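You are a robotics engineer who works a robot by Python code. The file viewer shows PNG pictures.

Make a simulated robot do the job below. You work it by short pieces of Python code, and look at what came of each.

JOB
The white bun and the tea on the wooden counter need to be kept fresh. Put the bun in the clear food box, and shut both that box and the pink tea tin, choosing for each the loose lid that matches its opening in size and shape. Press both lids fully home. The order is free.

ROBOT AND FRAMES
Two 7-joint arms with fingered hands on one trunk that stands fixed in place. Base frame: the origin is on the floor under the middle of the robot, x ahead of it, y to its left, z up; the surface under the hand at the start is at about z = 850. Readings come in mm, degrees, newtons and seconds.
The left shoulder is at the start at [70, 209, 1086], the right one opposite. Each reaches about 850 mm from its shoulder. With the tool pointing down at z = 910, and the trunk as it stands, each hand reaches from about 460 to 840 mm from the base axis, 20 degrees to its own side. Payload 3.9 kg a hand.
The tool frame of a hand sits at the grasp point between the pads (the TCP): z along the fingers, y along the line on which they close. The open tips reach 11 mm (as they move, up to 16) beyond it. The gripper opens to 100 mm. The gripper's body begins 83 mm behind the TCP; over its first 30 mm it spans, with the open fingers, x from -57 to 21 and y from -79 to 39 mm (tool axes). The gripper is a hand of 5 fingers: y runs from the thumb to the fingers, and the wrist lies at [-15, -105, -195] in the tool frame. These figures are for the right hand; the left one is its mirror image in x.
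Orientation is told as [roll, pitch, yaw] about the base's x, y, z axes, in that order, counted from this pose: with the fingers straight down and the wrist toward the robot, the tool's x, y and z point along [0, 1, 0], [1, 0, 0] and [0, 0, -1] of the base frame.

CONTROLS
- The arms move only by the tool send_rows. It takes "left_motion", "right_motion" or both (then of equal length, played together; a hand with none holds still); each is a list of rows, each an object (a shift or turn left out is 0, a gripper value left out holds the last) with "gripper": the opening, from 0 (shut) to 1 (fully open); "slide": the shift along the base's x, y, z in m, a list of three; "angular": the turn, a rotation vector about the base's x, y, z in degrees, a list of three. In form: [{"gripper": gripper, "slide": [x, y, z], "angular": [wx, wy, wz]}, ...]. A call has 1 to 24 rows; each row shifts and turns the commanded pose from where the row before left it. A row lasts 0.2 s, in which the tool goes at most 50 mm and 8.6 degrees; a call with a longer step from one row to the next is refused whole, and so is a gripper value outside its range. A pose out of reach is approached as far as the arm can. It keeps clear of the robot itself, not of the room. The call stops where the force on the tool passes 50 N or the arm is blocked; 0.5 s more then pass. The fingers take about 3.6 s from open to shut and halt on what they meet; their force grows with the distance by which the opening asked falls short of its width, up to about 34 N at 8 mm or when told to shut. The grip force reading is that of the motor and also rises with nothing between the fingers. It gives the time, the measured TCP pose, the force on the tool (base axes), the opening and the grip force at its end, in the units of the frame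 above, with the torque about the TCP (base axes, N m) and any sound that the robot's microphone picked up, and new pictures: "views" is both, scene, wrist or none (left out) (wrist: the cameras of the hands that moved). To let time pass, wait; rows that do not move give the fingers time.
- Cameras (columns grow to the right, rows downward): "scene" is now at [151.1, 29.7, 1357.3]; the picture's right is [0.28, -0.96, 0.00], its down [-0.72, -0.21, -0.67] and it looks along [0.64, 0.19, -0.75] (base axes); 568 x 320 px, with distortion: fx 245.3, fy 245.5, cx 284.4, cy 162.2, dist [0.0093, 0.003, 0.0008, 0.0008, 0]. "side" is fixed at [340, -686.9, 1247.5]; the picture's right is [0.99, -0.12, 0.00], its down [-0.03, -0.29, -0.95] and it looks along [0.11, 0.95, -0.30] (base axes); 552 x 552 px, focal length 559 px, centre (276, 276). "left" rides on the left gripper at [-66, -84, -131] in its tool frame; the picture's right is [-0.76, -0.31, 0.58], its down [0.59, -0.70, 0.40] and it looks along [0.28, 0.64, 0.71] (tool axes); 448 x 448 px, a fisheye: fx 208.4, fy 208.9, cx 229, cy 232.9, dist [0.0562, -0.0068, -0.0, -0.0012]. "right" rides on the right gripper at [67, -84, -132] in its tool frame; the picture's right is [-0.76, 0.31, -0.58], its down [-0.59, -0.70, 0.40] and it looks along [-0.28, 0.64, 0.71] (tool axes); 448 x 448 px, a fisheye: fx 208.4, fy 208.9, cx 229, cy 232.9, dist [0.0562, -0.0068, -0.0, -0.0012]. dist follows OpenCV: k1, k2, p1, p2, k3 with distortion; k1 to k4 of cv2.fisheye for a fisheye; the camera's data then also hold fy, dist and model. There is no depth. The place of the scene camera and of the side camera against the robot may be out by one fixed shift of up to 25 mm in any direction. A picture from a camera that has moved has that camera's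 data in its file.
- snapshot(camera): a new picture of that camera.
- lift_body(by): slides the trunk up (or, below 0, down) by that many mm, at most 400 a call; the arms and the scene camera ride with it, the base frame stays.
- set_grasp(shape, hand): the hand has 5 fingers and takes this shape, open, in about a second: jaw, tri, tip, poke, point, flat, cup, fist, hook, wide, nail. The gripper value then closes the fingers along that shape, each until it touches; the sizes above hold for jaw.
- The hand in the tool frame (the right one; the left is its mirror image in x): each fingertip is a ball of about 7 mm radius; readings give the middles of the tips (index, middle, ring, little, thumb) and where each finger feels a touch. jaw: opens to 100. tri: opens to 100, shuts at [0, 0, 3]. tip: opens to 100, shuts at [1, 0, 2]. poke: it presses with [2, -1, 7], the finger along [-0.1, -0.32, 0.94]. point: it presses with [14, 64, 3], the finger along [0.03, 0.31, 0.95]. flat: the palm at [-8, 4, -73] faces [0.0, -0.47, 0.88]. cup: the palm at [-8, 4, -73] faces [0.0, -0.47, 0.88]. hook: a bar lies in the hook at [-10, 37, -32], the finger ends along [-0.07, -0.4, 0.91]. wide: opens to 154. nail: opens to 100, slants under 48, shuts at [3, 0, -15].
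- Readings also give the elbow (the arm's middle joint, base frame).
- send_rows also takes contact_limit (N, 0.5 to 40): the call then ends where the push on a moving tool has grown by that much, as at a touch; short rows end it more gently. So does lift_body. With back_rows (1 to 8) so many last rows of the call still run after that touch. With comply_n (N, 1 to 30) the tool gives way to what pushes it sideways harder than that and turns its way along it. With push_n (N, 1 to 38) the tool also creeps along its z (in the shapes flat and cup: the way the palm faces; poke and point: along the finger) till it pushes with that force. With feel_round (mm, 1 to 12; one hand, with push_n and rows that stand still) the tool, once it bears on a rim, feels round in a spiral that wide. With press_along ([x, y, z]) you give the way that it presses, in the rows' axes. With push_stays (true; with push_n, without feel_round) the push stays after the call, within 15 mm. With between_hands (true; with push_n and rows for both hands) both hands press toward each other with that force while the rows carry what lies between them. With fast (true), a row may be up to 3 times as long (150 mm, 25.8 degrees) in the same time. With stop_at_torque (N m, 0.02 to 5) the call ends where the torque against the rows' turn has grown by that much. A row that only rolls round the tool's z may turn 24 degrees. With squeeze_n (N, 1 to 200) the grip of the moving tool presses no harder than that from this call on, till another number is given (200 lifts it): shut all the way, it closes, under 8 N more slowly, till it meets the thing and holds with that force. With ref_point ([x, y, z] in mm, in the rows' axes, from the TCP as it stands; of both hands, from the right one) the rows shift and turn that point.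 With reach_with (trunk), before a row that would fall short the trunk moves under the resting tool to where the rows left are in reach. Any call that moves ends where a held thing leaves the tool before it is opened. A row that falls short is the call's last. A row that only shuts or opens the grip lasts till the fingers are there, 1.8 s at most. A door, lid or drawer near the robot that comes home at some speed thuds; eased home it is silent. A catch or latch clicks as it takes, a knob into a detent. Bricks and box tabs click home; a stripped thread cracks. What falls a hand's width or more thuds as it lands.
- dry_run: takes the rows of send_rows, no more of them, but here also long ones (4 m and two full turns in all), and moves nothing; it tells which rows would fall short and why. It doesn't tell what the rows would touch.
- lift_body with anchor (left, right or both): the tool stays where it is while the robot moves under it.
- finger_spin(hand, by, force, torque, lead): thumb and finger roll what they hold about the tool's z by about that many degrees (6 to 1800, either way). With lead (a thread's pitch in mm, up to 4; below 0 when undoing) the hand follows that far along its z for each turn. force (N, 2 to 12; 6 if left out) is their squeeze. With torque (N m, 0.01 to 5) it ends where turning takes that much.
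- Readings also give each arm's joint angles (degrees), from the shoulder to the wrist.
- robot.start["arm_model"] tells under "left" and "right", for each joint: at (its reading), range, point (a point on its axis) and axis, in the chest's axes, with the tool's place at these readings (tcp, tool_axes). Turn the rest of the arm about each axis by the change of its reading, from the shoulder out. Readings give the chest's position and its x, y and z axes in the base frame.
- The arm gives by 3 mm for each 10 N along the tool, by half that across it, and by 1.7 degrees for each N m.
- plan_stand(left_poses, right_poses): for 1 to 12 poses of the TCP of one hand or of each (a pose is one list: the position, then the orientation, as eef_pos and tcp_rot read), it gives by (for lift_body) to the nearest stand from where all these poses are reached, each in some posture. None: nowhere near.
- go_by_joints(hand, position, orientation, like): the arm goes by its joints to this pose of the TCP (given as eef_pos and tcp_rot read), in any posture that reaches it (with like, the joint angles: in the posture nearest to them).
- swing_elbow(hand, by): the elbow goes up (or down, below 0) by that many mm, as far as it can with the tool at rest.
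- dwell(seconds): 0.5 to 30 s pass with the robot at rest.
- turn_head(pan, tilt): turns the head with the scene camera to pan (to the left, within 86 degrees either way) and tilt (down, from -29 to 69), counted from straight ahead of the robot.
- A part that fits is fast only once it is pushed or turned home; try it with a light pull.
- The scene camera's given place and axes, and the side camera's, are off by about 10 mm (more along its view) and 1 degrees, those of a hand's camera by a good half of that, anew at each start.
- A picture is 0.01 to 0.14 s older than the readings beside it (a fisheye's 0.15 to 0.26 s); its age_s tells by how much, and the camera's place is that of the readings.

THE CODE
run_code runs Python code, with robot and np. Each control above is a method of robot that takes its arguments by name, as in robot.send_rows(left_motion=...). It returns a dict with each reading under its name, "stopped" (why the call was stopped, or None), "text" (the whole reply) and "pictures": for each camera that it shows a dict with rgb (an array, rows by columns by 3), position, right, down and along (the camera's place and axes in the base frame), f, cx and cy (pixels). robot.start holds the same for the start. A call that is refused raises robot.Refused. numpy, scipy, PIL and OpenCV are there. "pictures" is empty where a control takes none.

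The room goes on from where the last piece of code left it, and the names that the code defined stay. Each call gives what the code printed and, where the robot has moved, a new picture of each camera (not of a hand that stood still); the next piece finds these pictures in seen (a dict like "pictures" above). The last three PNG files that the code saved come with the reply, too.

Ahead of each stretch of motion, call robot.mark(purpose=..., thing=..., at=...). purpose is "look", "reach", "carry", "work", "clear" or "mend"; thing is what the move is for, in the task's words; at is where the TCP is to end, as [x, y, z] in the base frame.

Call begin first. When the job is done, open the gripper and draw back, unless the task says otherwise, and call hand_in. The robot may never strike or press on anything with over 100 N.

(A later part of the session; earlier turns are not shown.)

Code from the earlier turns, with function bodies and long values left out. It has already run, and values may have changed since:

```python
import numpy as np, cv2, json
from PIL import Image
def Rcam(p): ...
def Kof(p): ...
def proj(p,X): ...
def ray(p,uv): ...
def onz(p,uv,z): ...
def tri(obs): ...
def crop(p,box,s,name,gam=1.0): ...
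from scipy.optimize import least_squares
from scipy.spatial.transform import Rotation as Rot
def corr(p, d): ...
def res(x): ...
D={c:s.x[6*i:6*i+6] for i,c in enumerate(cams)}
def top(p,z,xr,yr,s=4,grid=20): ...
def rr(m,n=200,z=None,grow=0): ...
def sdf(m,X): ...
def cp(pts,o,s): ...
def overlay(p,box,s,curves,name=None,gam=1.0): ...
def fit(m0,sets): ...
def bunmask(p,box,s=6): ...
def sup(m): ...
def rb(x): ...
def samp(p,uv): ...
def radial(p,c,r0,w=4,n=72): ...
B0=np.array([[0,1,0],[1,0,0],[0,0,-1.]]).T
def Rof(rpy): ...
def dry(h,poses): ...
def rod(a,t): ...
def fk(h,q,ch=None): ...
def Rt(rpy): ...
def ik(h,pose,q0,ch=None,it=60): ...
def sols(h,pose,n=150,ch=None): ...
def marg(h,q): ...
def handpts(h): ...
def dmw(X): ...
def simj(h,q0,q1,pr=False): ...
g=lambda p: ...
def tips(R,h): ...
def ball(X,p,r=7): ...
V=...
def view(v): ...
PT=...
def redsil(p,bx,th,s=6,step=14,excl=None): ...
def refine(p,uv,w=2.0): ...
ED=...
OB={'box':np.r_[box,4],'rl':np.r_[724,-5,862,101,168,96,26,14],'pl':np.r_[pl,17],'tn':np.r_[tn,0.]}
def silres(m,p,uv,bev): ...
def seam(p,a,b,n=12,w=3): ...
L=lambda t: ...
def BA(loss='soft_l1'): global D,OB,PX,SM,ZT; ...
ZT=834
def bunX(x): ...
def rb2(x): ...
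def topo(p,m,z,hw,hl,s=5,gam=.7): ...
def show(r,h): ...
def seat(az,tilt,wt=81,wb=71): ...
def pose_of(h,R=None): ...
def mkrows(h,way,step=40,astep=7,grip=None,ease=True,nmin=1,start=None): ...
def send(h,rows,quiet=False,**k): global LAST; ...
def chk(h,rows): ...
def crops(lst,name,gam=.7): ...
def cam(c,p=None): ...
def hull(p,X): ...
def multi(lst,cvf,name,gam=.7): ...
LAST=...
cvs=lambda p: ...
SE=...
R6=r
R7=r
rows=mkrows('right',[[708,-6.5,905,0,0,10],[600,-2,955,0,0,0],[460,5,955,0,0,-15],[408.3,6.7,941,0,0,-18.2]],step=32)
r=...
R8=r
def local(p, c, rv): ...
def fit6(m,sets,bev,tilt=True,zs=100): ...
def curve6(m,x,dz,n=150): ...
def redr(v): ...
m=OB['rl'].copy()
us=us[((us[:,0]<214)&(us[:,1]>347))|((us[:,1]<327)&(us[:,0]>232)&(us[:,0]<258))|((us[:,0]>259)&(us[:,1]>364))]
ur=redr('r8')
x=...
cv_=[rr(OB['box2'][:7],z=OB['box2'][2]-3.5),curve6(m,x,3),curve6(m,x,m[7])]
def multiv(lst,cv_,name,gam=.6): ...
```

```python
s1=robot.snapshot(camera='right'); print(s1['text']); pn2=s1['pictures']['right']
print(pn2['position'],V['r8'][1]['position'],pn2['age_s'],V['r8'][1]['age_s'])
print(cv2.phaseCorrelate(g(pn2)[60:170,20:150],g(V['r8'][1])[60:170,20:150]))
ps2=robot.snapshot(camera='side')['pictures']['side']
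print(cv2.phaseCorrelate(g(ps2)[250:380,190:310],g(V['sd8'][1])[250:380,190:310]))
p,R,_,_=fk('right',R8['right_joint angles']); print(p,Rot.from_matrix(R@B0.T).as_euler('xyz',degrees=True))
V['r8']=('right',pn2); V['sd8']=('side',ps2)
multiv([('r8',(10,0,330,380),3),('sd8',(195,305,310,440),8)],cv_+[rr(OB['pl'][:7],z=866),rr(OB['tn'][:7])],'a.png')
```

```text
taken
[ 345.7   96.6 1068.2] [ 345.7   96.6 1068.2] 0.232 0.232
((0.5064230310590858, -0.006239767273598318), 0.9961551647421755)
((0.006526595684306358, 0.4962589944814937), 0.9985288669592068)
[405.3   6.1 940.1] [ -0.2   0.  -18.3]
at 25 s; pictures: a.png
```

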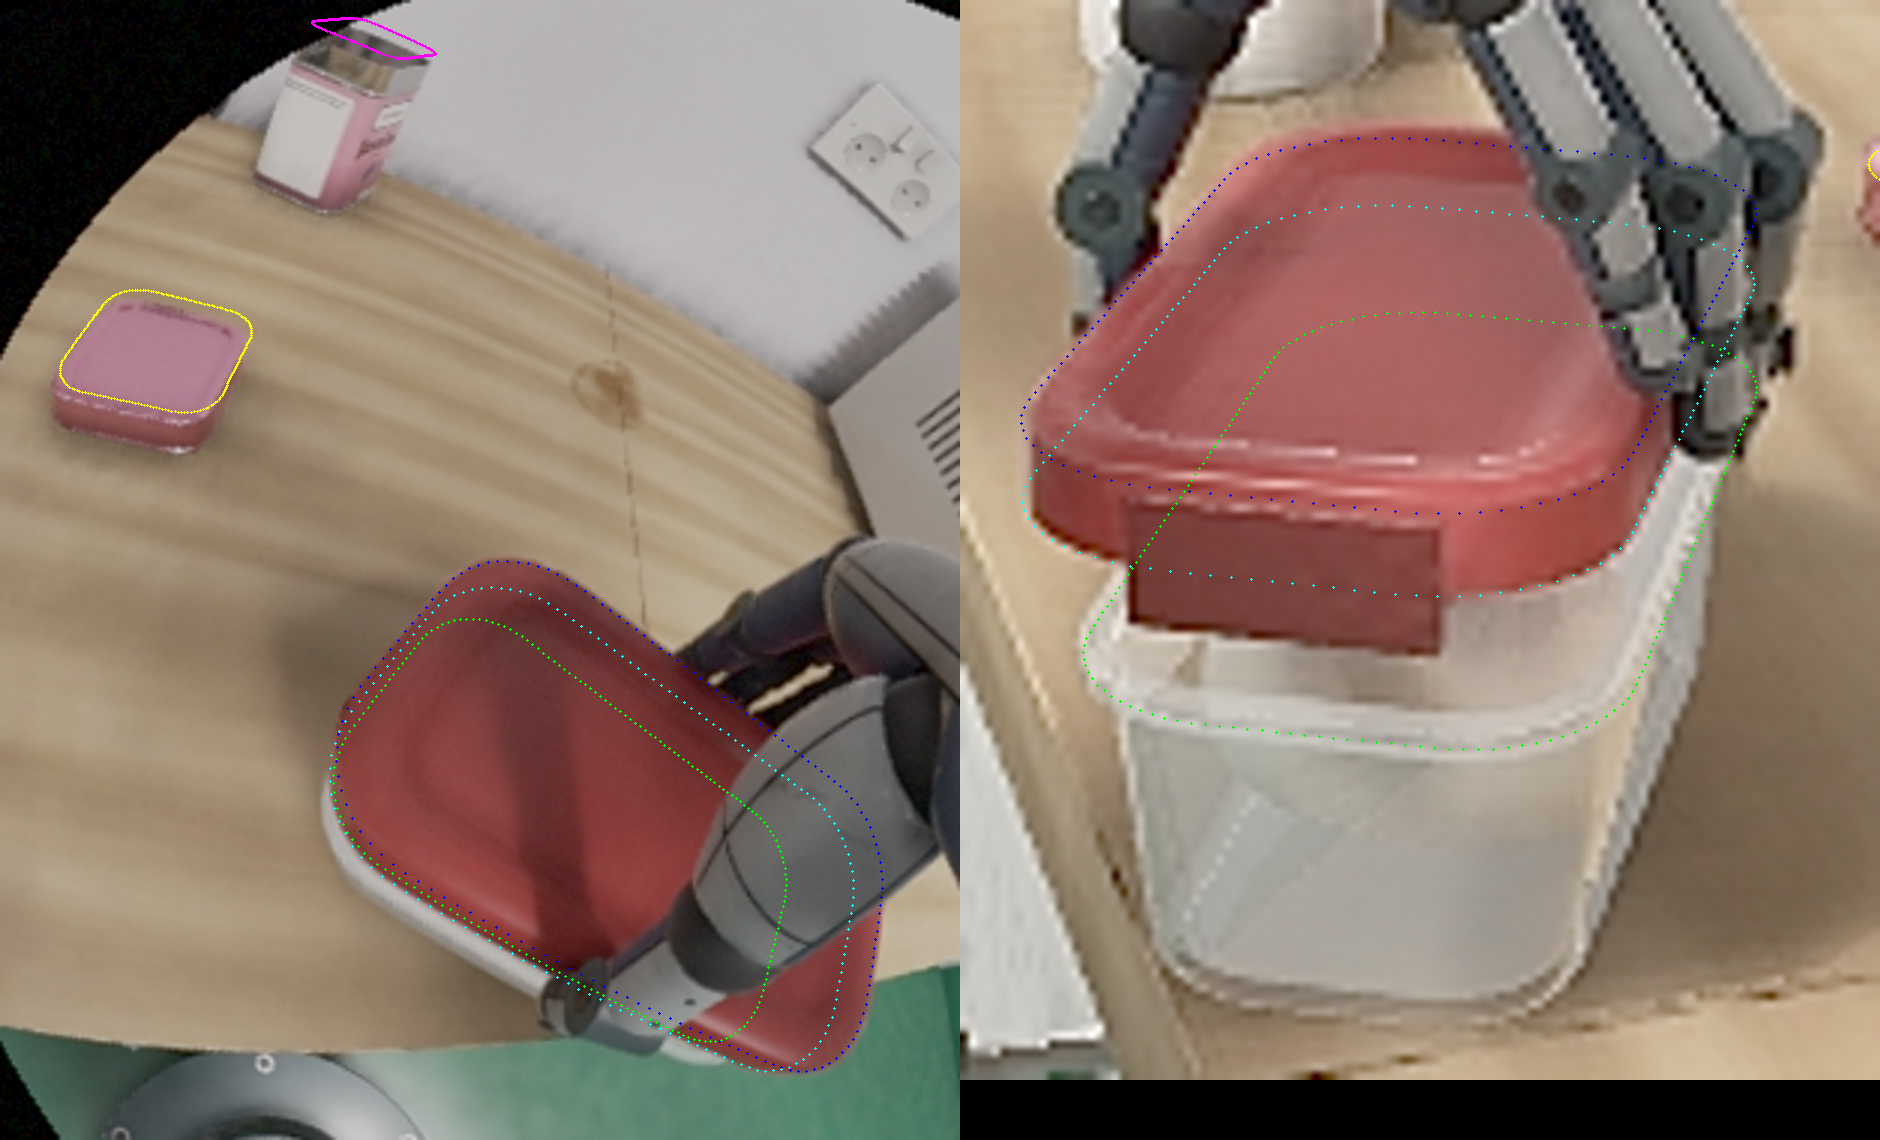

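```python
import time
def fresh(tag,cs=('right','side','left','scene'),wait=True):
    global LAST
    if wait: LAST=robot.dwell(seconds=0.5)
    for c in cs: V[dict(right='r',side='sd',left='l',scene='sc')[c]+tag]=(c,robot.snapshot(camera=c)['pictures'][c])
    return LAST
R8=fresh('8'); show(R8,'right')
us=refine(V['sd8'][1],redsil(V['sd8'][1],(195,310,300,395),.27,step=15),1.0)
us=us[((us[:,0]<214)&(us[:,1]>347))|((us[:,1]<327)&(us[:,0]>232)&(us[:,0]<258))|((us[:,0]>259)&(us[:,1]>364))]
ur=redr('r8')
for sets in ([(view('r8'),ur)],[(view('r8'),ur),(view('sd8'),us)]):
    x,e=fit6(m,sets,3); print(x,e,(x[:3]-R8['right_eef_pos'])@Rt(R8['right_tcp_rot']))
cv_=[rr(OB['box2'][:7],z=OB['box2'][2]-3.5),curve6(m,x,3),curve6(m,x,m[7])]
multiv([('r8',(110,175,310,370),5),('sd8',(195,305,310,440),8)],cv_,'a.png')
multiv([('l8',(370,180,448,290),8),('r8',(15,0,165,160),6)],cv_+[rr(OB['pl'][:7],z=866),rr(OB['tn'][:7])],'b.png')
```

```text
None t 25.6
right_eef_pos: [406.2, 6.3, 940.6]
right_tcp_rot: [-0.2, 0.1, -18.2]
right_contact_force: [0.0, 0.2, -0.3]
right_mean force: [-0.26, 0.24, -0.21]
right_ft_torque: [0.01, 0.01, 0.0]
right_grip_width: 95.3
right_grip_force: 17.9
right_shape: wide
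right_fingertips: [[6.1, 51.8, -0.1], [-11.1, 49.1, 4.3], [-28.4, 49.4, 0.9], [-42.7, 43.9, -16.0], [0.9, -58.3, 2.8]]
right_touch: [[5.7, 44.0, -8.2], [-11.2, 44.3, 4.9], [-27.7, 43.5, -7.1], -, [0.1, -52.9, 0.1]]
right_joint angles: [169.6, -4.5, 45.8, 127.2, -48.9, -49.8, 124.1]
right_elbow: [141.5, -165.7, 1366.0]
chest position: [-0.1, -0.4, 1086.1]
[400.3   3.5 948.9  71.5  -2.7   1.1] 0.1345864493729926 [-4.5 -4.8 -8.3]
[400.2   3.5 948.7  71.4  -2.9   0.9] 0.20290048565674454 [-4.6 -4.8 -8. ]
at 26 s; pictures: scene, side, a.png, b.png
```

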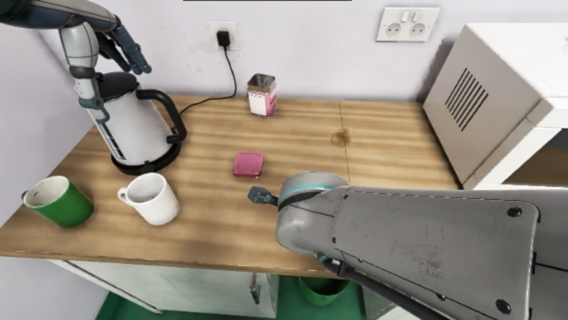

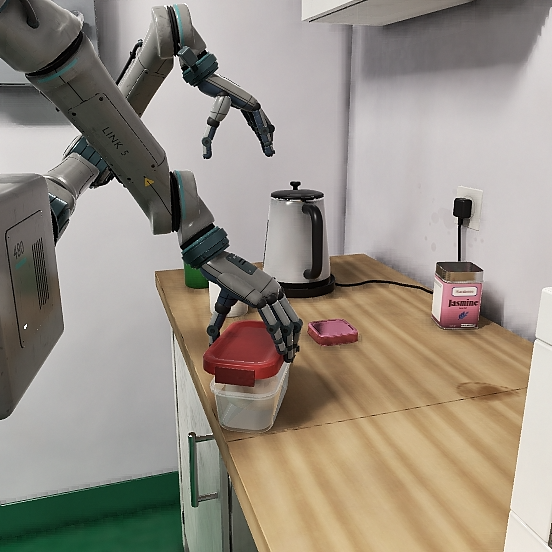

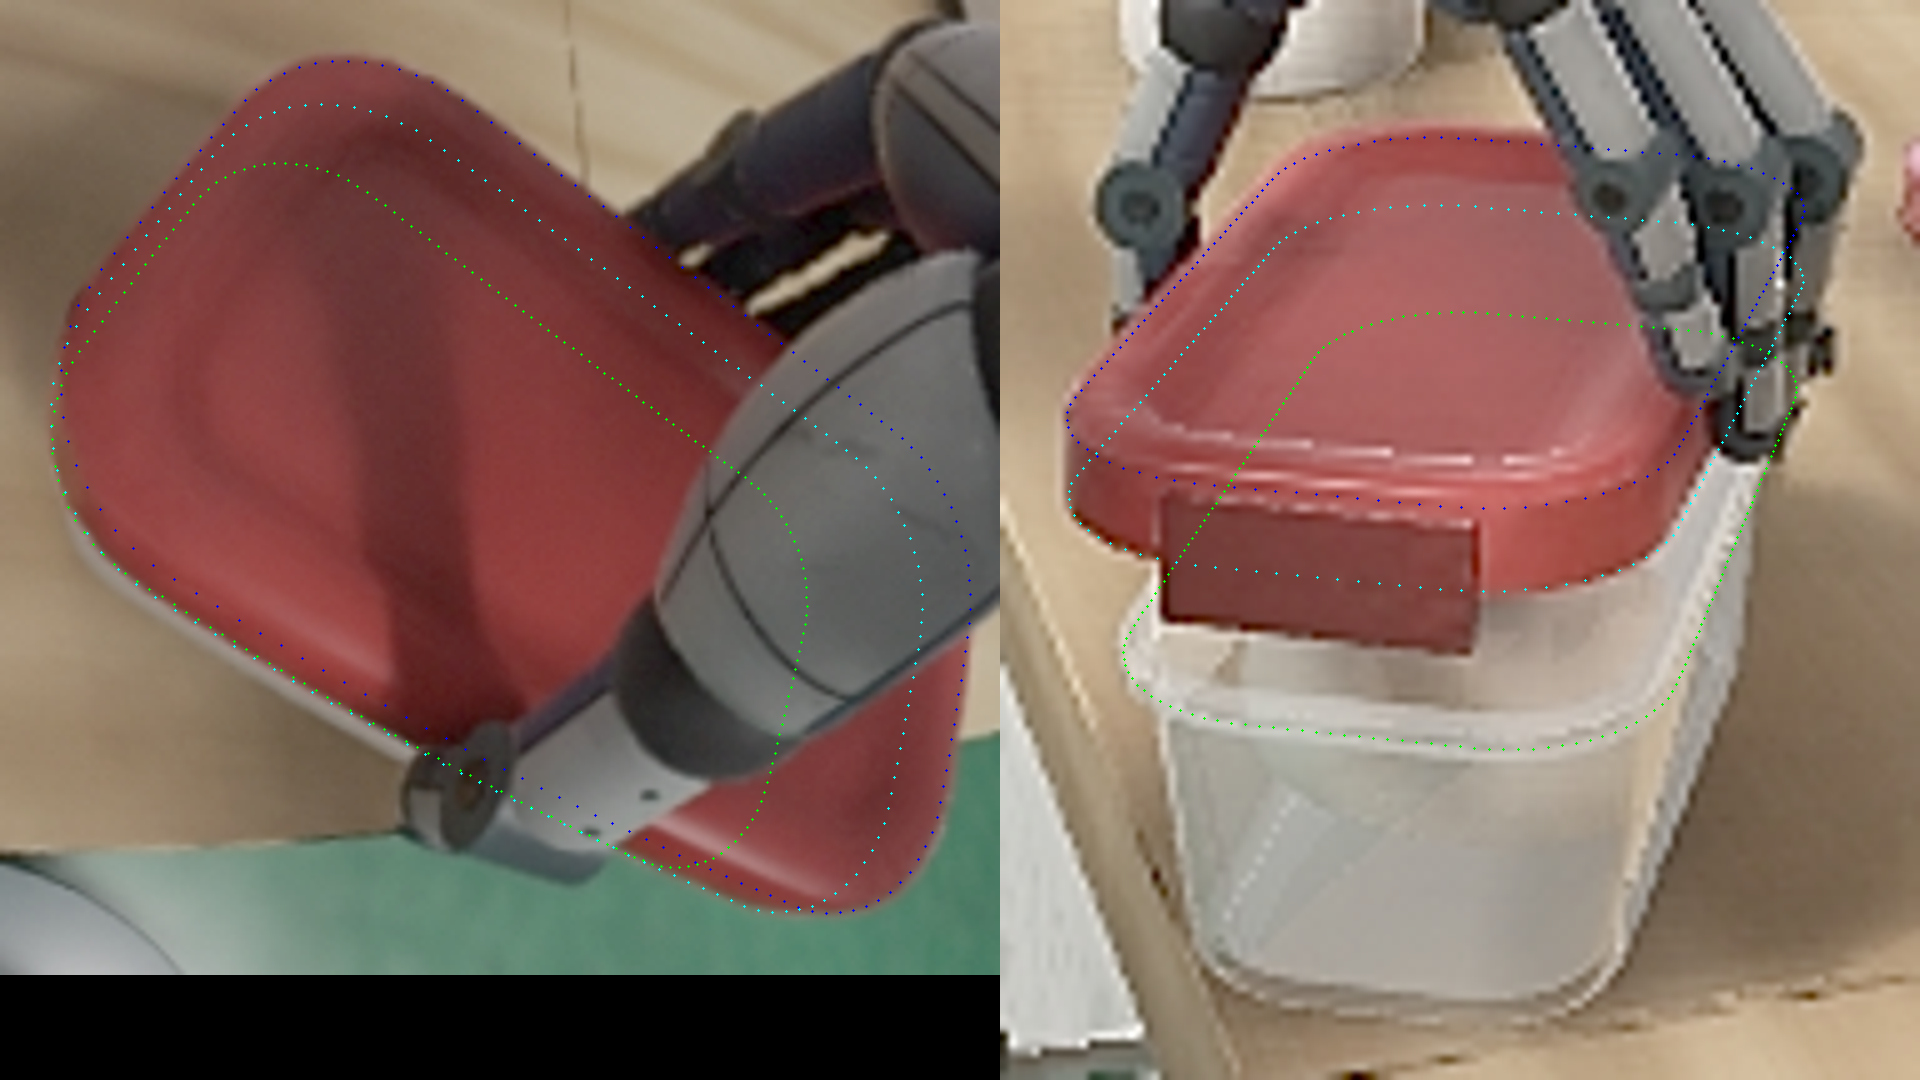

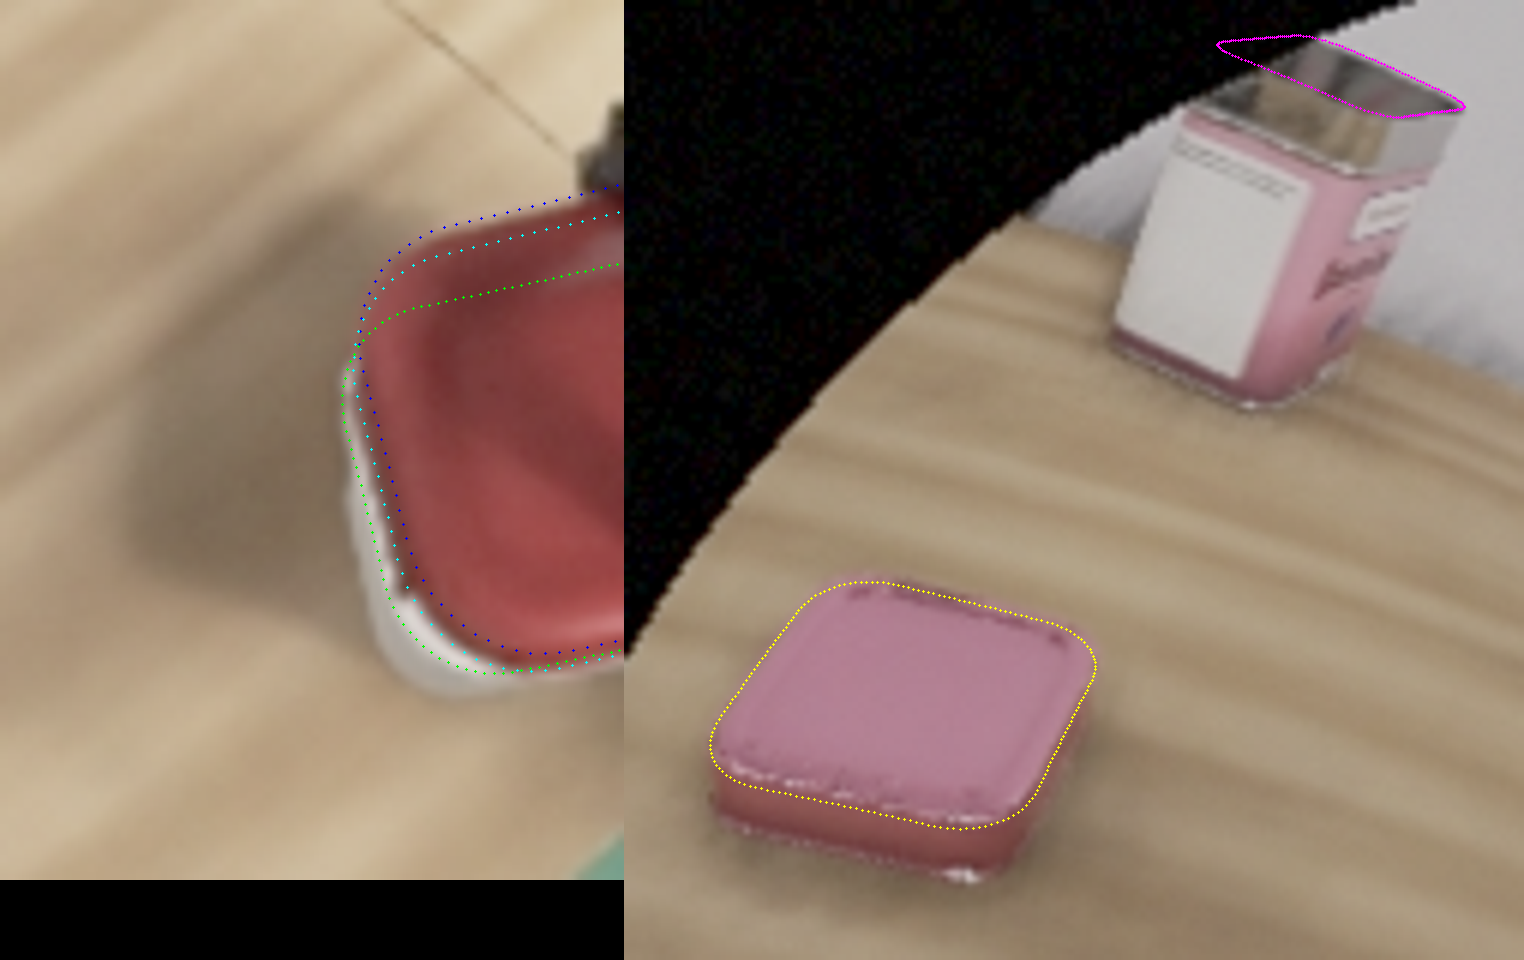

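```python
ED=[e for e in ED if e[1] not in('r3','r4')]; SE=[e for e in SE if e[0] not in('r3','r4','r2')]
for v in('r3','r4'): PT['seamf'].pop(v,None)
ED.append(['pl','r8',cp([(870,573),(820,587),(770,648),(715,725),(712,790),(730,826),(830,855),(950,880),(1005,868),(1050,780),(1092,690),(1085,635),(1040,612),(950,590)],(15,0),6)-[104,0],.6])
ED.append(['rl','r6',redr('r6'),1.0])
SE.append(('r8',seam(view('r8'),L(.35),L(.58),6,4)))
rep=BA(); print(D,OB,ZT,sep='\n')
ul=cp([(600,200),(520,218),(440,238),(385,270),(360,330),(470,660),(530,672),(600,665)],(370,180),8)
x,e=fit6(m,[(view('r8'),ur),(view('sd8'),us),(view('l8'),ul)],3); print(x,e,(x[:3]-R8['right_eef_pos'])@Rt(R8['right_tcp_rot']))
x2,e=fit6(m,[(view('sd8'),us),(view('l8'),ul)],3); print(x2,e)
```

```text
{'scene': array([ 13.3, -15. ,   7.9,  -0.4,   0.6,   1.2]), 'side': array([12.3, -1.2, -6.7,  0.4,  0.1, -0.1]), 'left': array([ -0.6,  -3.8, -12.8,   0. ,   0.4,   0.2]), 'right': array([ 2.7,  1.6, -5.4, -0.3,  0.2, -0.1])}
{'box': array([403.4,   4.8, 909.6,  71.2, 160.5,  90.2,  26. ,   4.8]), 'rl': array([715.4, -11.2, 876. , 101.3, 169.9,  97.9,  30.4,  16.6]), 'pl': array([565.1, 233.7, 867.6,  11.8,  77.3,  76.8,  16.9,  17.3]), 'tn': array([812.4, 270.8, 964.2,  -4.4,  70.7,  70. ,  12.9,   0. ]), 'box2': array([404. ,   3.7, 909.6,  71.6, 160.5,  90.2,  26. ,   4.8])}
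849.8000645383717
[401.5   2.8 947.6  71.4  -3.1   0.9] 0.2556911403833645 [-4.9 -3.4 -7. ]
[400.7   3.5 947.7  71.7  -3.    0.9] 0.21074595724230596
at 26 s; pictures: none, as the robot has not moved
```

```python
def row(d=(0,0,0),a=(0,0,0),**k): return dict(slide=[float(v)/1000 for v in d],angular=[float(v) for v in a],**k)
rows=[row((1.7,.2,-3),(1.5,-.45,.05))]*2+[row((0,0,-4))]*3
r=send('right',rows,contact_limit=4)
R9=fresh('9'); print(R9['right_eef_pos'],R9['right_tcp_rot'],R9['right_mean force'])
def reds(v,dy):
    us=refine(V[v][1],redsil(V[v][1],(195,310,305,420),.27,step=15),1.0)
    return us[((us[:,0]<215)&(us[:,1]>347+dy))|((us[:,1]<327+dy)&(us[:,0]>236)&(us[:,0]<258))|((us[:,0]>263)&(us[:,1]>364+dy))]
m=OB['rl'].copy(); m[:4]=[404,4,930,71.6]
for sets in ([(view('r9'),redr('r9'))],[(view('r9'),redr('r9')),(view('sd9'),reds('sd9',13))]):
    x,e=fit6(m,sets,3); print(x,e,(x[:3]-R9['right_eef_pos'])@Rt(R9['right_tcp_rot']))
cv_=[rr(OB['box2'][:7],z=OB['box2'][2]-3.5),curve6(m,x,3),curve6(m,x,m[7])]
multiv([('l9',(370,180,448,290),8),('sd9',(195,305,310,440),8)],cv_,'a.png')
```

```text
None t 27.0
right_eef_pos: [409.8, 7.4, 921.4]
right_tcp_rot: [3.1, 0.0, -18.2]
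right_contact_force: [0.0, -0.6, 0.3]
right_ft_torque: [0.01, 0.02, 0.0]
right_grip_width: 95.0
right_grip_force: 18.1
right_shape: wide
right_fingertips: [[6.1, 51.8, -0.1], [-11.1, 49.1, 4.3], [-28.4, 49.4, 0.9], [-42.7, 43.9, -16.0], [0.9, -58.3, 2.8]]
right_touch: [[7.5, 43.8, -7.9], [-10.6, 44.3, 4.6], [-28.3, 43.4, -7.0], -, [0.9, -53.1, -0.4]]
right_joint angles: [163.1, -0.6, 46.4, 129.3, -61.6, -51.2, 135.9]
right_elbow: [171.3, -184.2, 1355.9]
right joints allow a turn about the tool's z of: [50.0, -60.0]
chest position: [0.0, -0.4, 1086.0]
[409.9, 7.3, 921.8] [3.1, 0.0, -18.2] [0.06, 0.47, -0.38]
[403.7   3.  930.   71.2   0.2  -0.1] 0.1722639405777786 [-5.6 -4.5 -8.5]
[403.7   3.  929.9  71.2   0.1  -0.2] 0.13782576302214117 [-5.6 -4.5 -8.4]
at 28 s; pictures: scene, right, side, a.png
```

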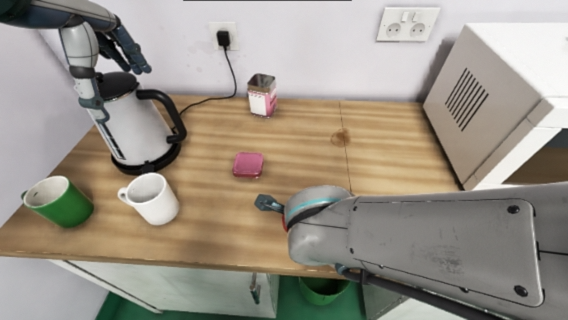

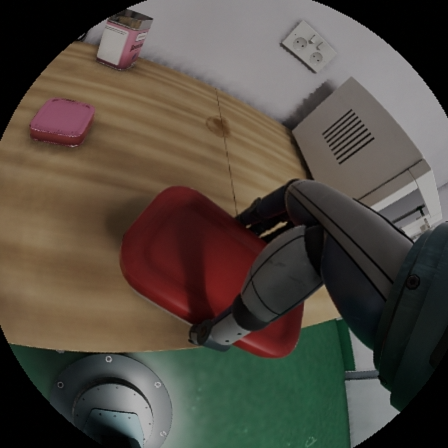

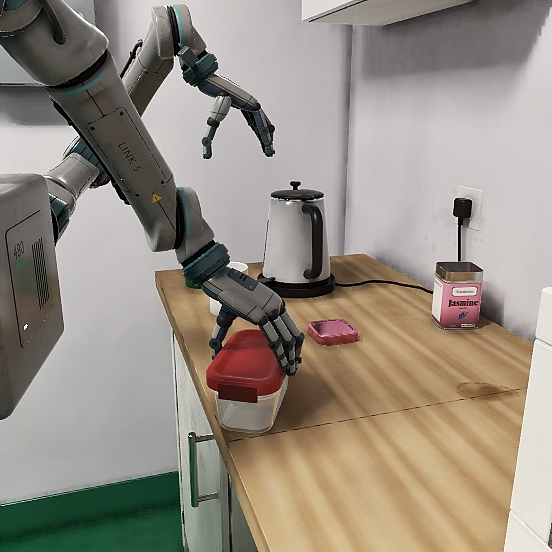

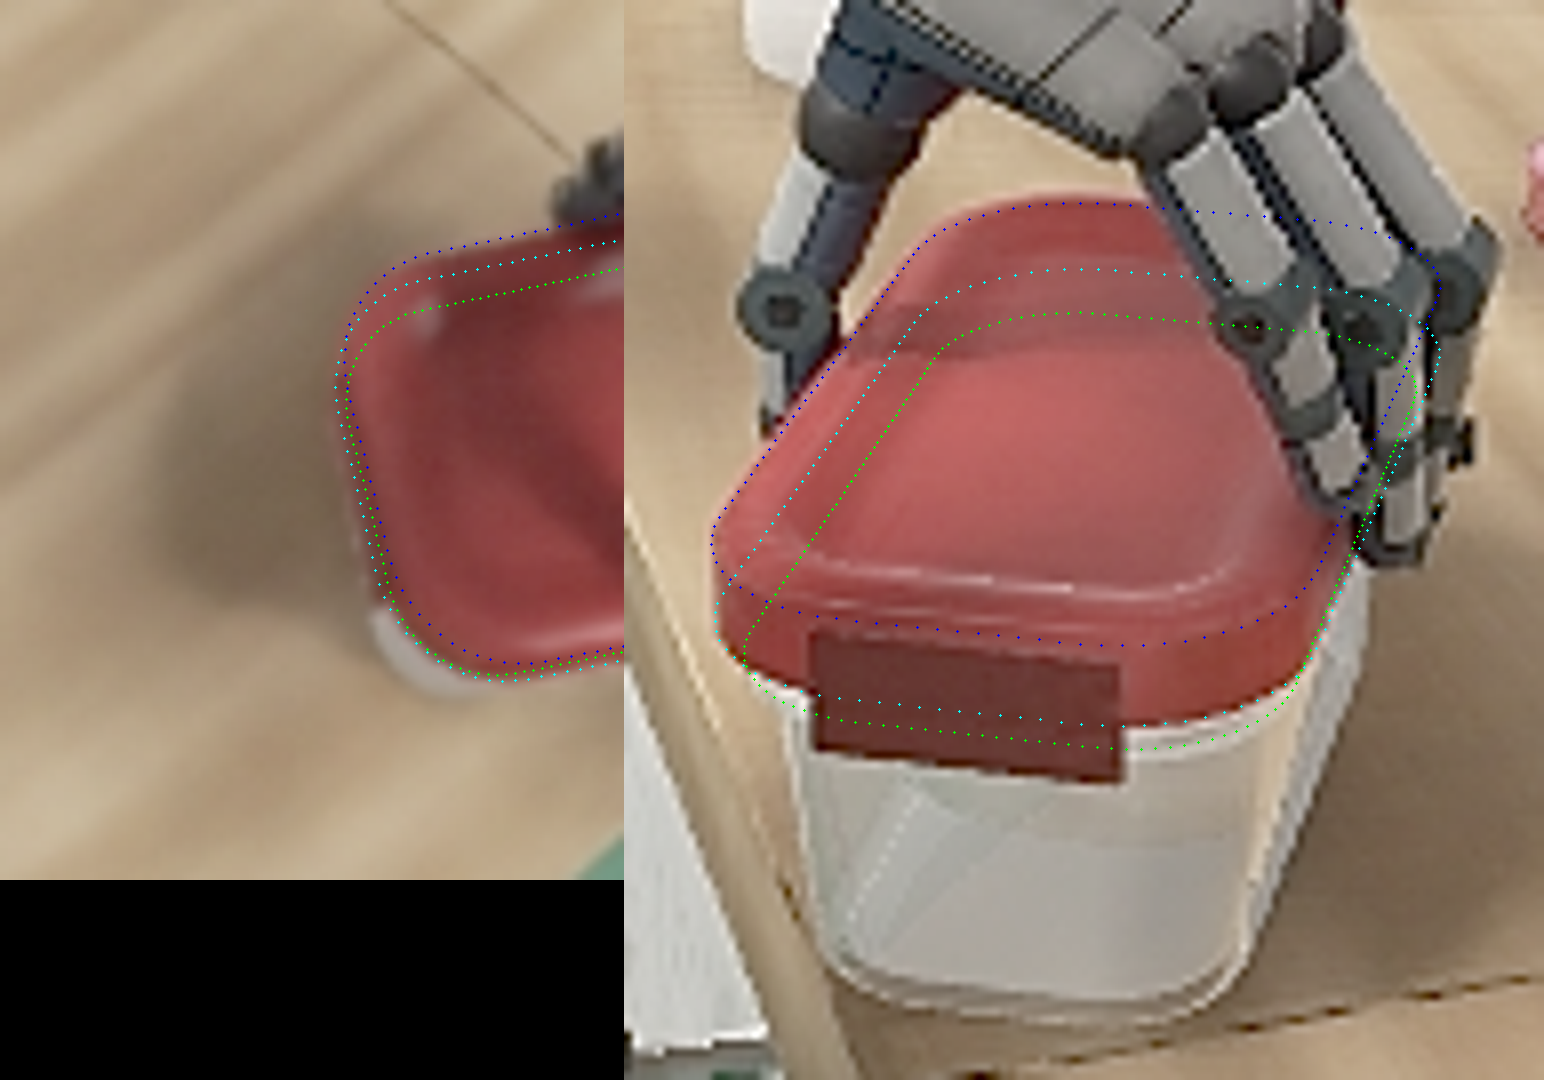

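```python
rows=[row((.4,.6,-2.5),(0,0,.3))]+[row((0,0,-2.5))]*7
r=send('right',rows,contact_limit=6)
```

```text
stopped in row 4 (right hand): the force on the tool changed by as much as was asked; the commanded pose now lies on the row's line, as far along as the tool got t 28.9
right_eef_pos: [410.9, 8.5, 916.9]
right_tcp_rot: [2.9, 0.0, -18.0]
right_contact_force: [-0.3, -0.8, 0.1]
right_ft_torque: [-0.02, 0.0, 0.0]
right_grip_width: 94.7
right_grip_force: 18.5
right_shape: wide
right_fingertips: [[5.8, 51.1, 0.9], [-11.1, 49.1, 4.3], [-28.4, 49.4, 0.9], [-42.7, 43.9, -16.0], [0.2, -58.6, 2.0]]
right_touch: [[5.9, 44.0, -8.0], [-11.1, 44.3, 4.0], [-27.6, 43.9, -7.6], [-43.6, 43.5, -10.7], [0.2, -53.4, -0.6]]
right_joint angles: [159.9, 1.4, 47.5, 129.1, -63.8, -54.8, 138.3]
right_elbow: [188.0, -194.9, 1350.2]
right joints allow a turn about the tool's z of: [50.0, -60.0]
chest position: [0.0, -0.4, 1085.8]
stopped in row 4 (right hand): the force on the tool changed by as much as was asked; the commanded pose now lies on the row's line, as far along as the tool got
at 29 s; pictures: scene, right, side
```

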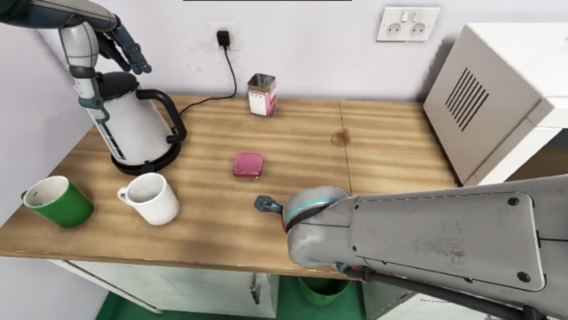

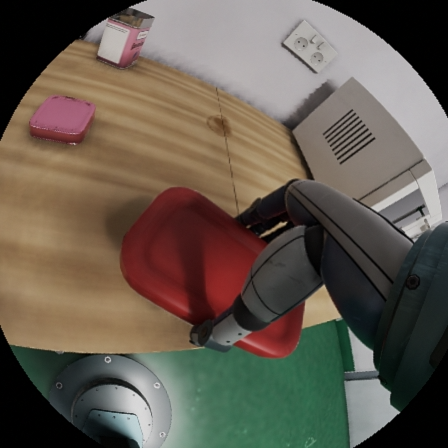

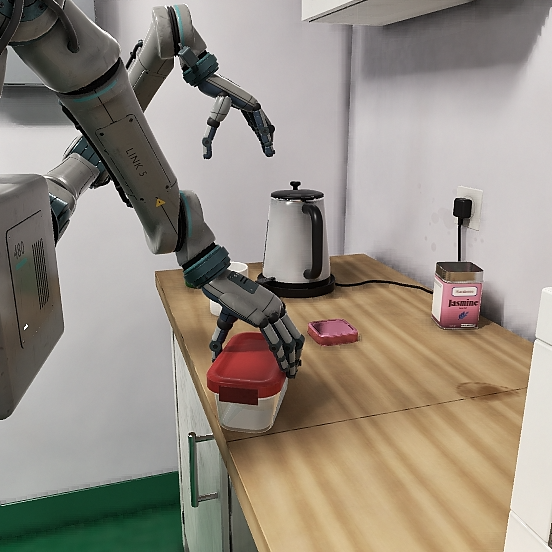

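```python
R10=fresh('10',wait=False)
m[:4]=[404,4,925,71.6]
for sets in ([(view('r10'),redr('r10'))],[(view('r10'),redr('r10')),(view('sd10'),reds('sd10',16))],[(view('sd10'),reds('sd10',16))]):
    x_,e=fit6(m,sets,3); print(x_,e,(x_[:3]-R10['right_eef_pos'])@Rt(R10['right_tcp_rot']))
    if len(sets)==2: x=x_
multiv([('sd5',(200,330,305,440),8),('sd10',(200,330,305,440),8)],[rr(OB['box2'][:7],z=OB['box2'][2]-1),curve6(m,x,m[7])],'a.png')
multiv([('l8',(390,190,448,280),10),('l10',(390,190,448,280),10)],[rr(OB['box2'][:7],z=OB['box2'][2]-1),curve6(m,x,m[7])],'b.png')
```

```text
[404.    2.6 926.6  71.7  -0.4   0.3] 0.1901121384591497 [ -7.2  -4.7 -10.1]
[404.1   2.6 926.3  71.7  -0.6   0.1] 0.16307425529829936 [-7.2 -4.7 -9.8]
[403.8   9.  922.7  72.2  -0.2   0.7] 0.06922751088318634 [-1.4 -6.9 -5.9]
at 29 s; pictures: a.png, b.png
```

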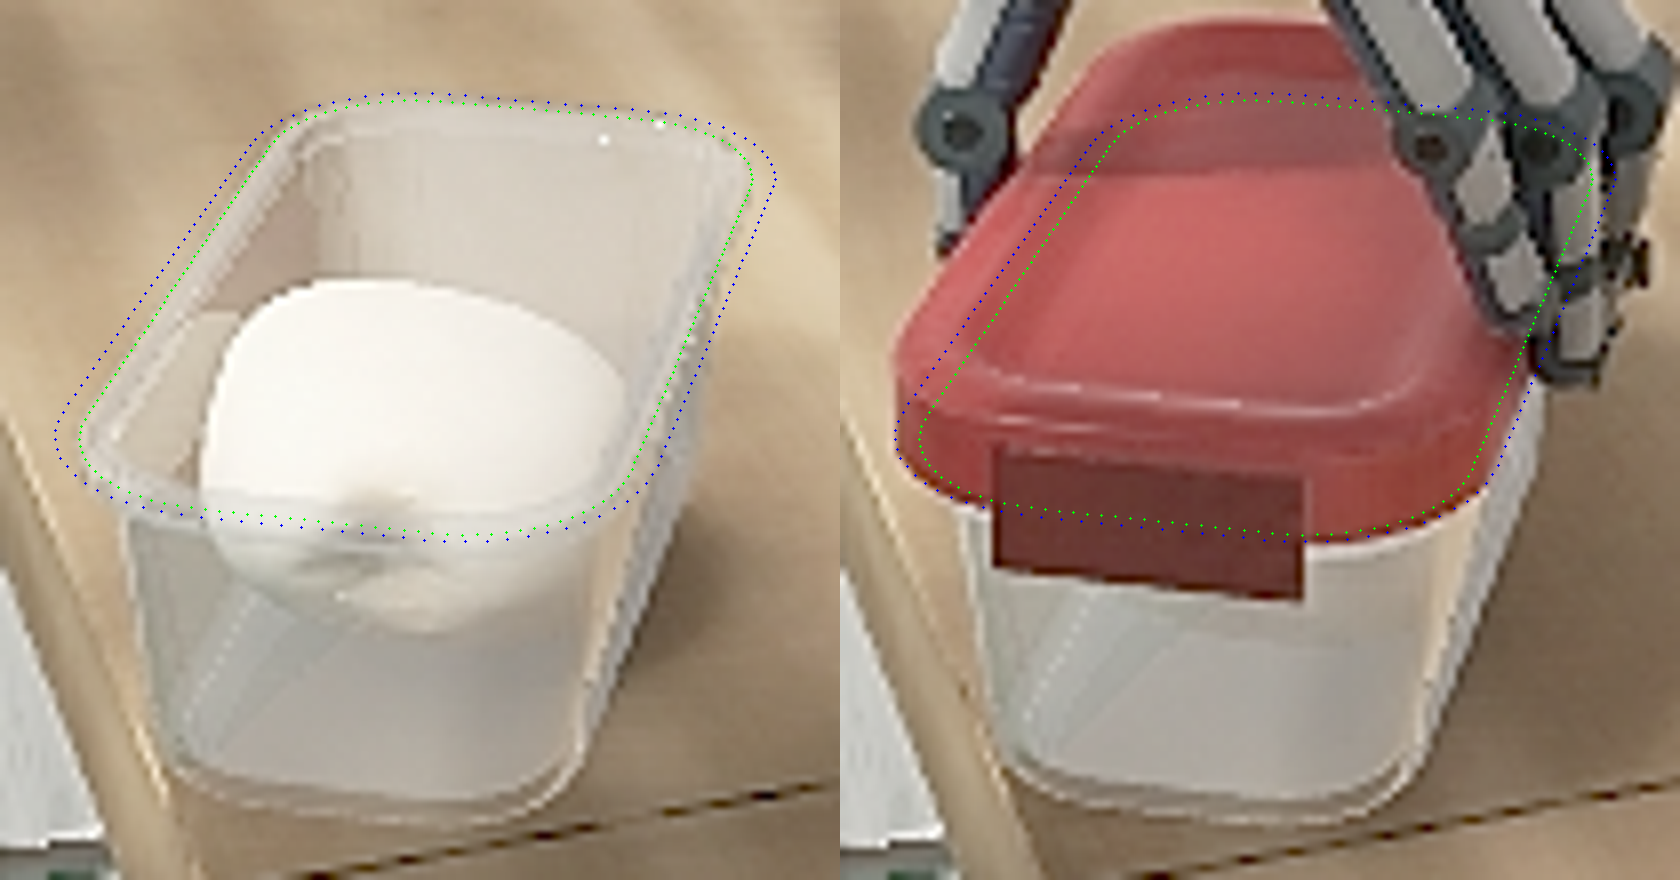

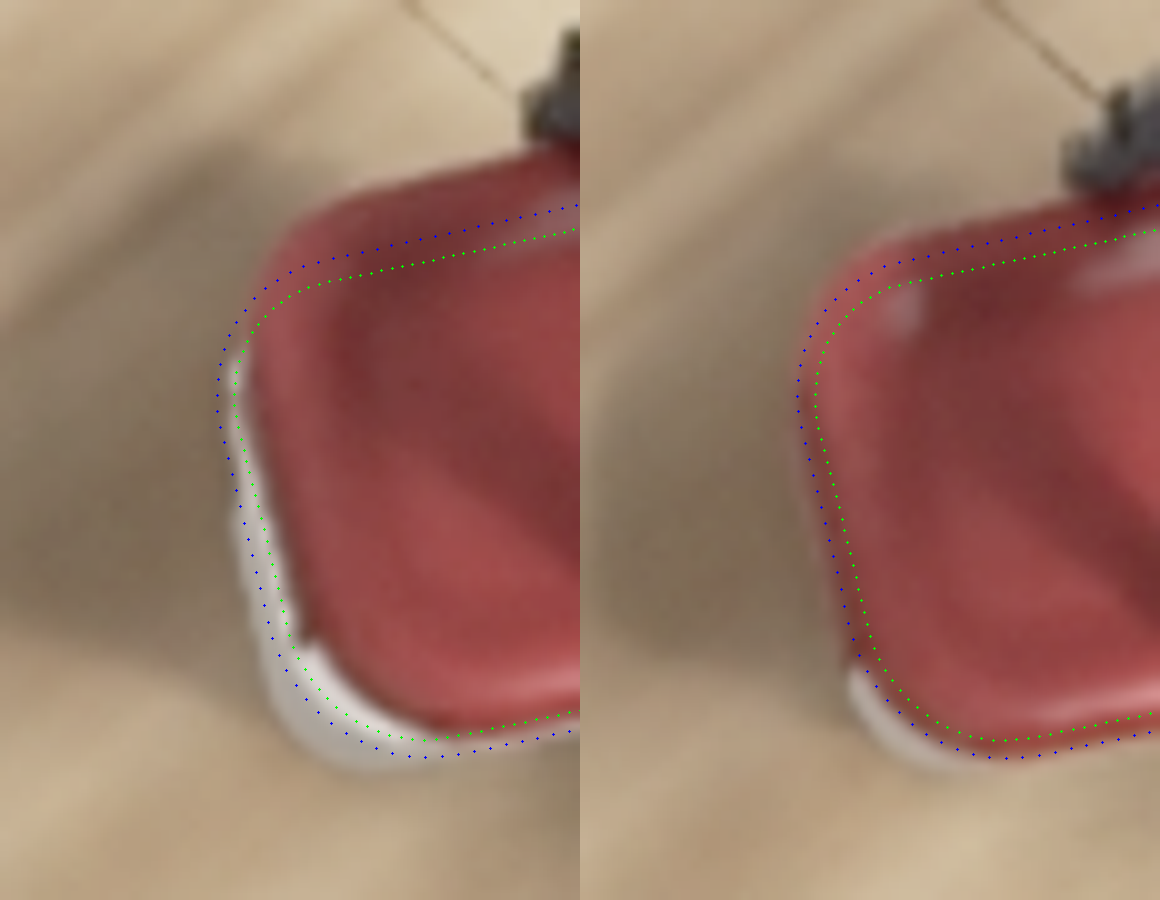

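```python
robot.mark(purpose='work',thing='red lid of the food box',at=[411,8,905])
r=send('right',[row()]*8,push_n=20,press_along=[0,0,-1],squeeze_n=28)
def lidnow(tag,dy=18):
    global x
    fresh(tag,('right','side','left'),wait=False)
    x,e=fit6(m,[(view('r'+tag),redr('r'+tag)),(view('sd'+tag),reds('sd'+tag,dy))],3); print(x,e,(x[:3]-LAST['right_eef_pos'])@Rt(LAST['right_tcp_rot']))
    multiv([('sd'+tag,(200,325,310,440),8),('l'+tag,(390,190,448,280),10)],[rr(OB['box2'][:7],z=OB['box2'][2]-1),curve6(m,x,m[7])],'a.png')
lidnow('11')
```

```text
None t 30.6
right_eef_pos: [410.9, 7.8, 908.0]
right_tcp_rot: [3.3, -0.5, -18.0]
right_contact_force: [0.6, -1.3, 19.3]
right_mean force: [0.04, -1.13, 13.21]
right_ft_torque: [-0.14, -0.03, 0.0]
right_grip_width: 94.0
right_grip_force: 28.4
right_shape: wide
right_fingertips: [[5.8, 51.1, 0.9], [-11.9, 49.4, 2.8], [-28.4, 49.4, 0.9], [-42.8, 45.0, -16.6], [1.6, -56.5, 2.9]]
right_touch: [[6.1, 45.6, -8.8], [-12.7, 45.4, 3.5], [-27.7, 44.2, -7.7], [-43.3, 43.8, -12.4], [-0.3, -52.7, 1.4]]
right_joint angles: [159.4, -0.5, 46.5, 129.4, -66.7, -52.6, 140.8]
right_elbow: [186.6, -182.6, 1346.1]
right joints allow a turn about the tool's z of: [40.0, -150.0]
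chest position: [-1.8, 0.2, 1085.9]
heard: snap
[405.3   4.1 918.   71.2  -0.3  -0.3] 0.2667310489163797 [ -4.6  -4.1 -10.3]
at 31 s; pictures: scene, right, side, a.png
```

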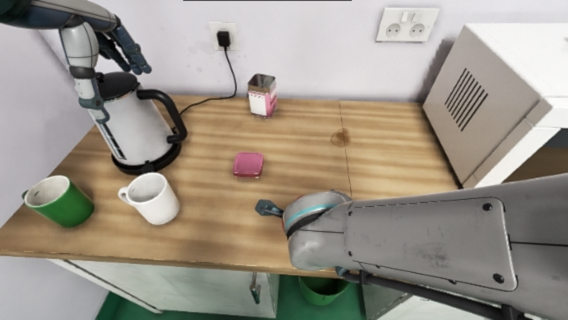

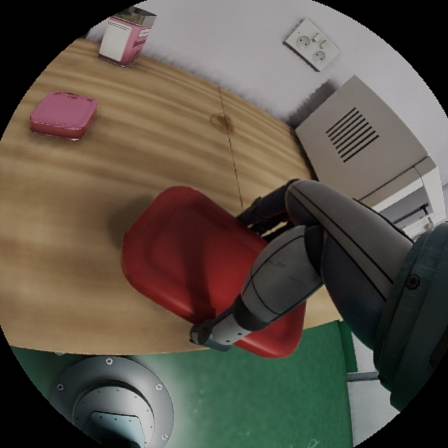

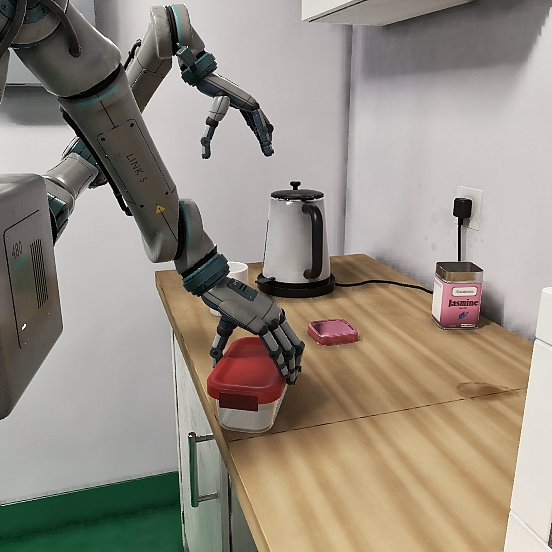

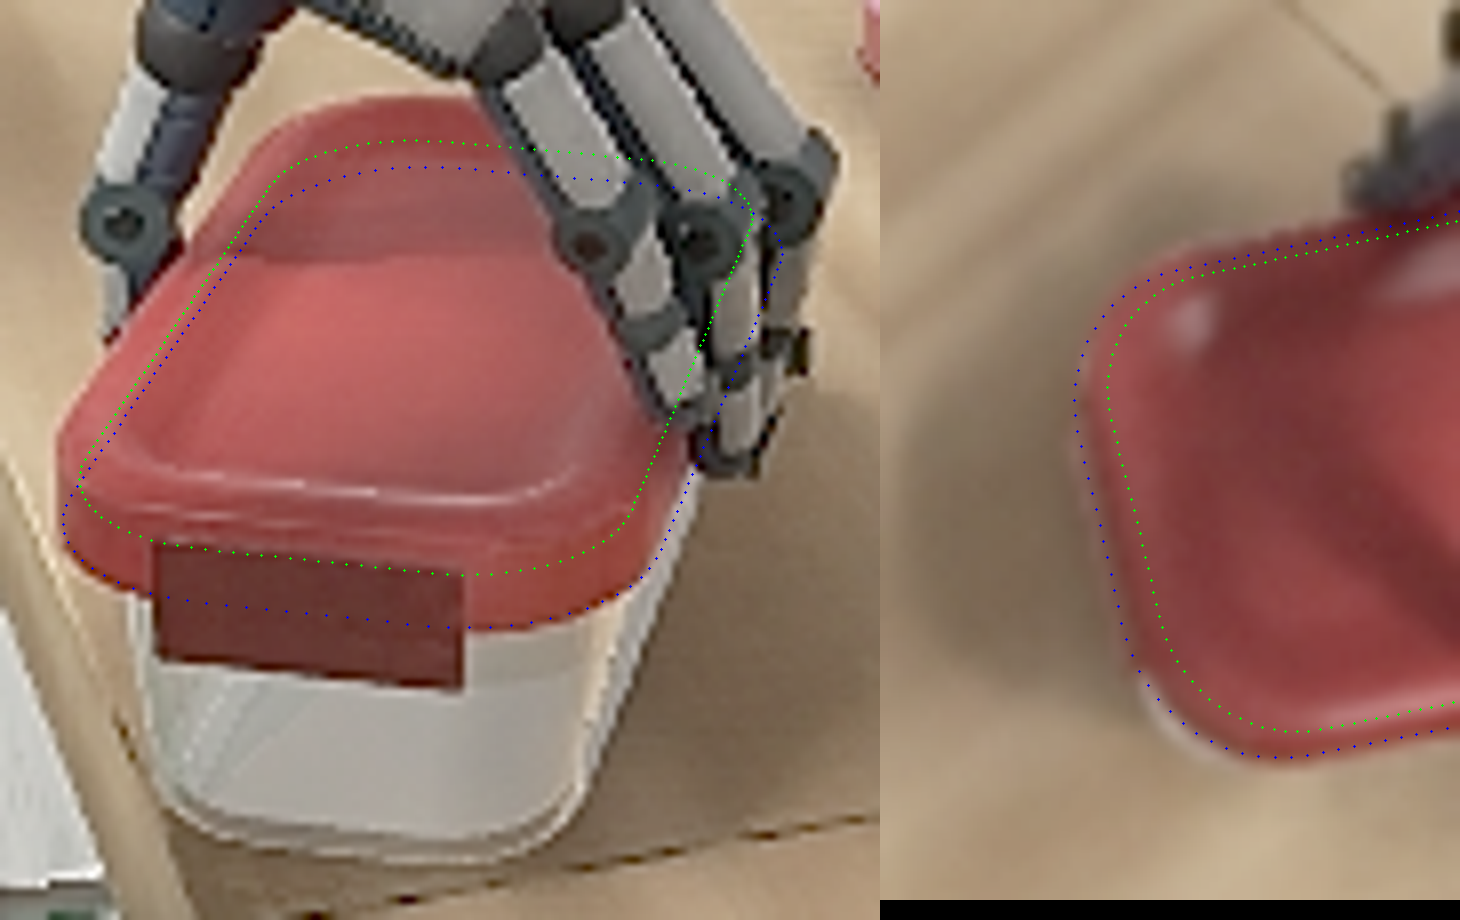

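```python
r=send('right',[row()]*6,push_n=35,press_along=[0,0,-1],squeeze_n=34)
m[2]=918; lidnow('12',22)
print(cv2.phaseCorrelate(g(V['sd11'][1])[384:416,208:272],g(V['sd12'][1])[384:416,208:272]))
```

```text
None t 32.0
right_eef_pos: [411.2, 9.2, 906.4]
right_tcp_rot: [3.4, -1.4, -18.0]
right_contact_force: [-3.8, -2.9, 35.4]
right_mean force: [-2.99, -2.21, 30.83]
right_ft_torque: [-0.35, -0.43, -0.08]
right_grip_width: 92.9
right_grip_force: 34.0
right_shape: wide
right_fingertips: [[5.3, 52.0, 1.5], [-11.9, 49.3, 3.5], [-27.4, 50.1, 1.2], [-43.6, 44.8, -17.5], [0.7, -56.9, 2.8]]
right_touch: [[6.2, 45.1, -10.0], [-11.4, 44.2, 3.5], [-27.5, 44.5, -8.8], [-43.1, 44.0, -12.4], [0.5, -52.6, 1.8]]
right_joint angles: [159.6, -1.8, 46.3, 129.4, -67.9, -52.0, 142.3]
right_elbow: [192.3, -180.9, 1346.5]
right joints allow a turn about the tool's z of: [40.0, -150.0]
chest position: [-4.6, -0.1, 1085.9]
[404.    3.9 916.8  71.4  -0.1  -0. ] 0.17168291020635434 [ -6.7  -4.9 -10.9]
((0.061578459600298174, -0.021762224965812038), 1.021429885411635)
at 32 s; pictures: scene, side, a.png
```

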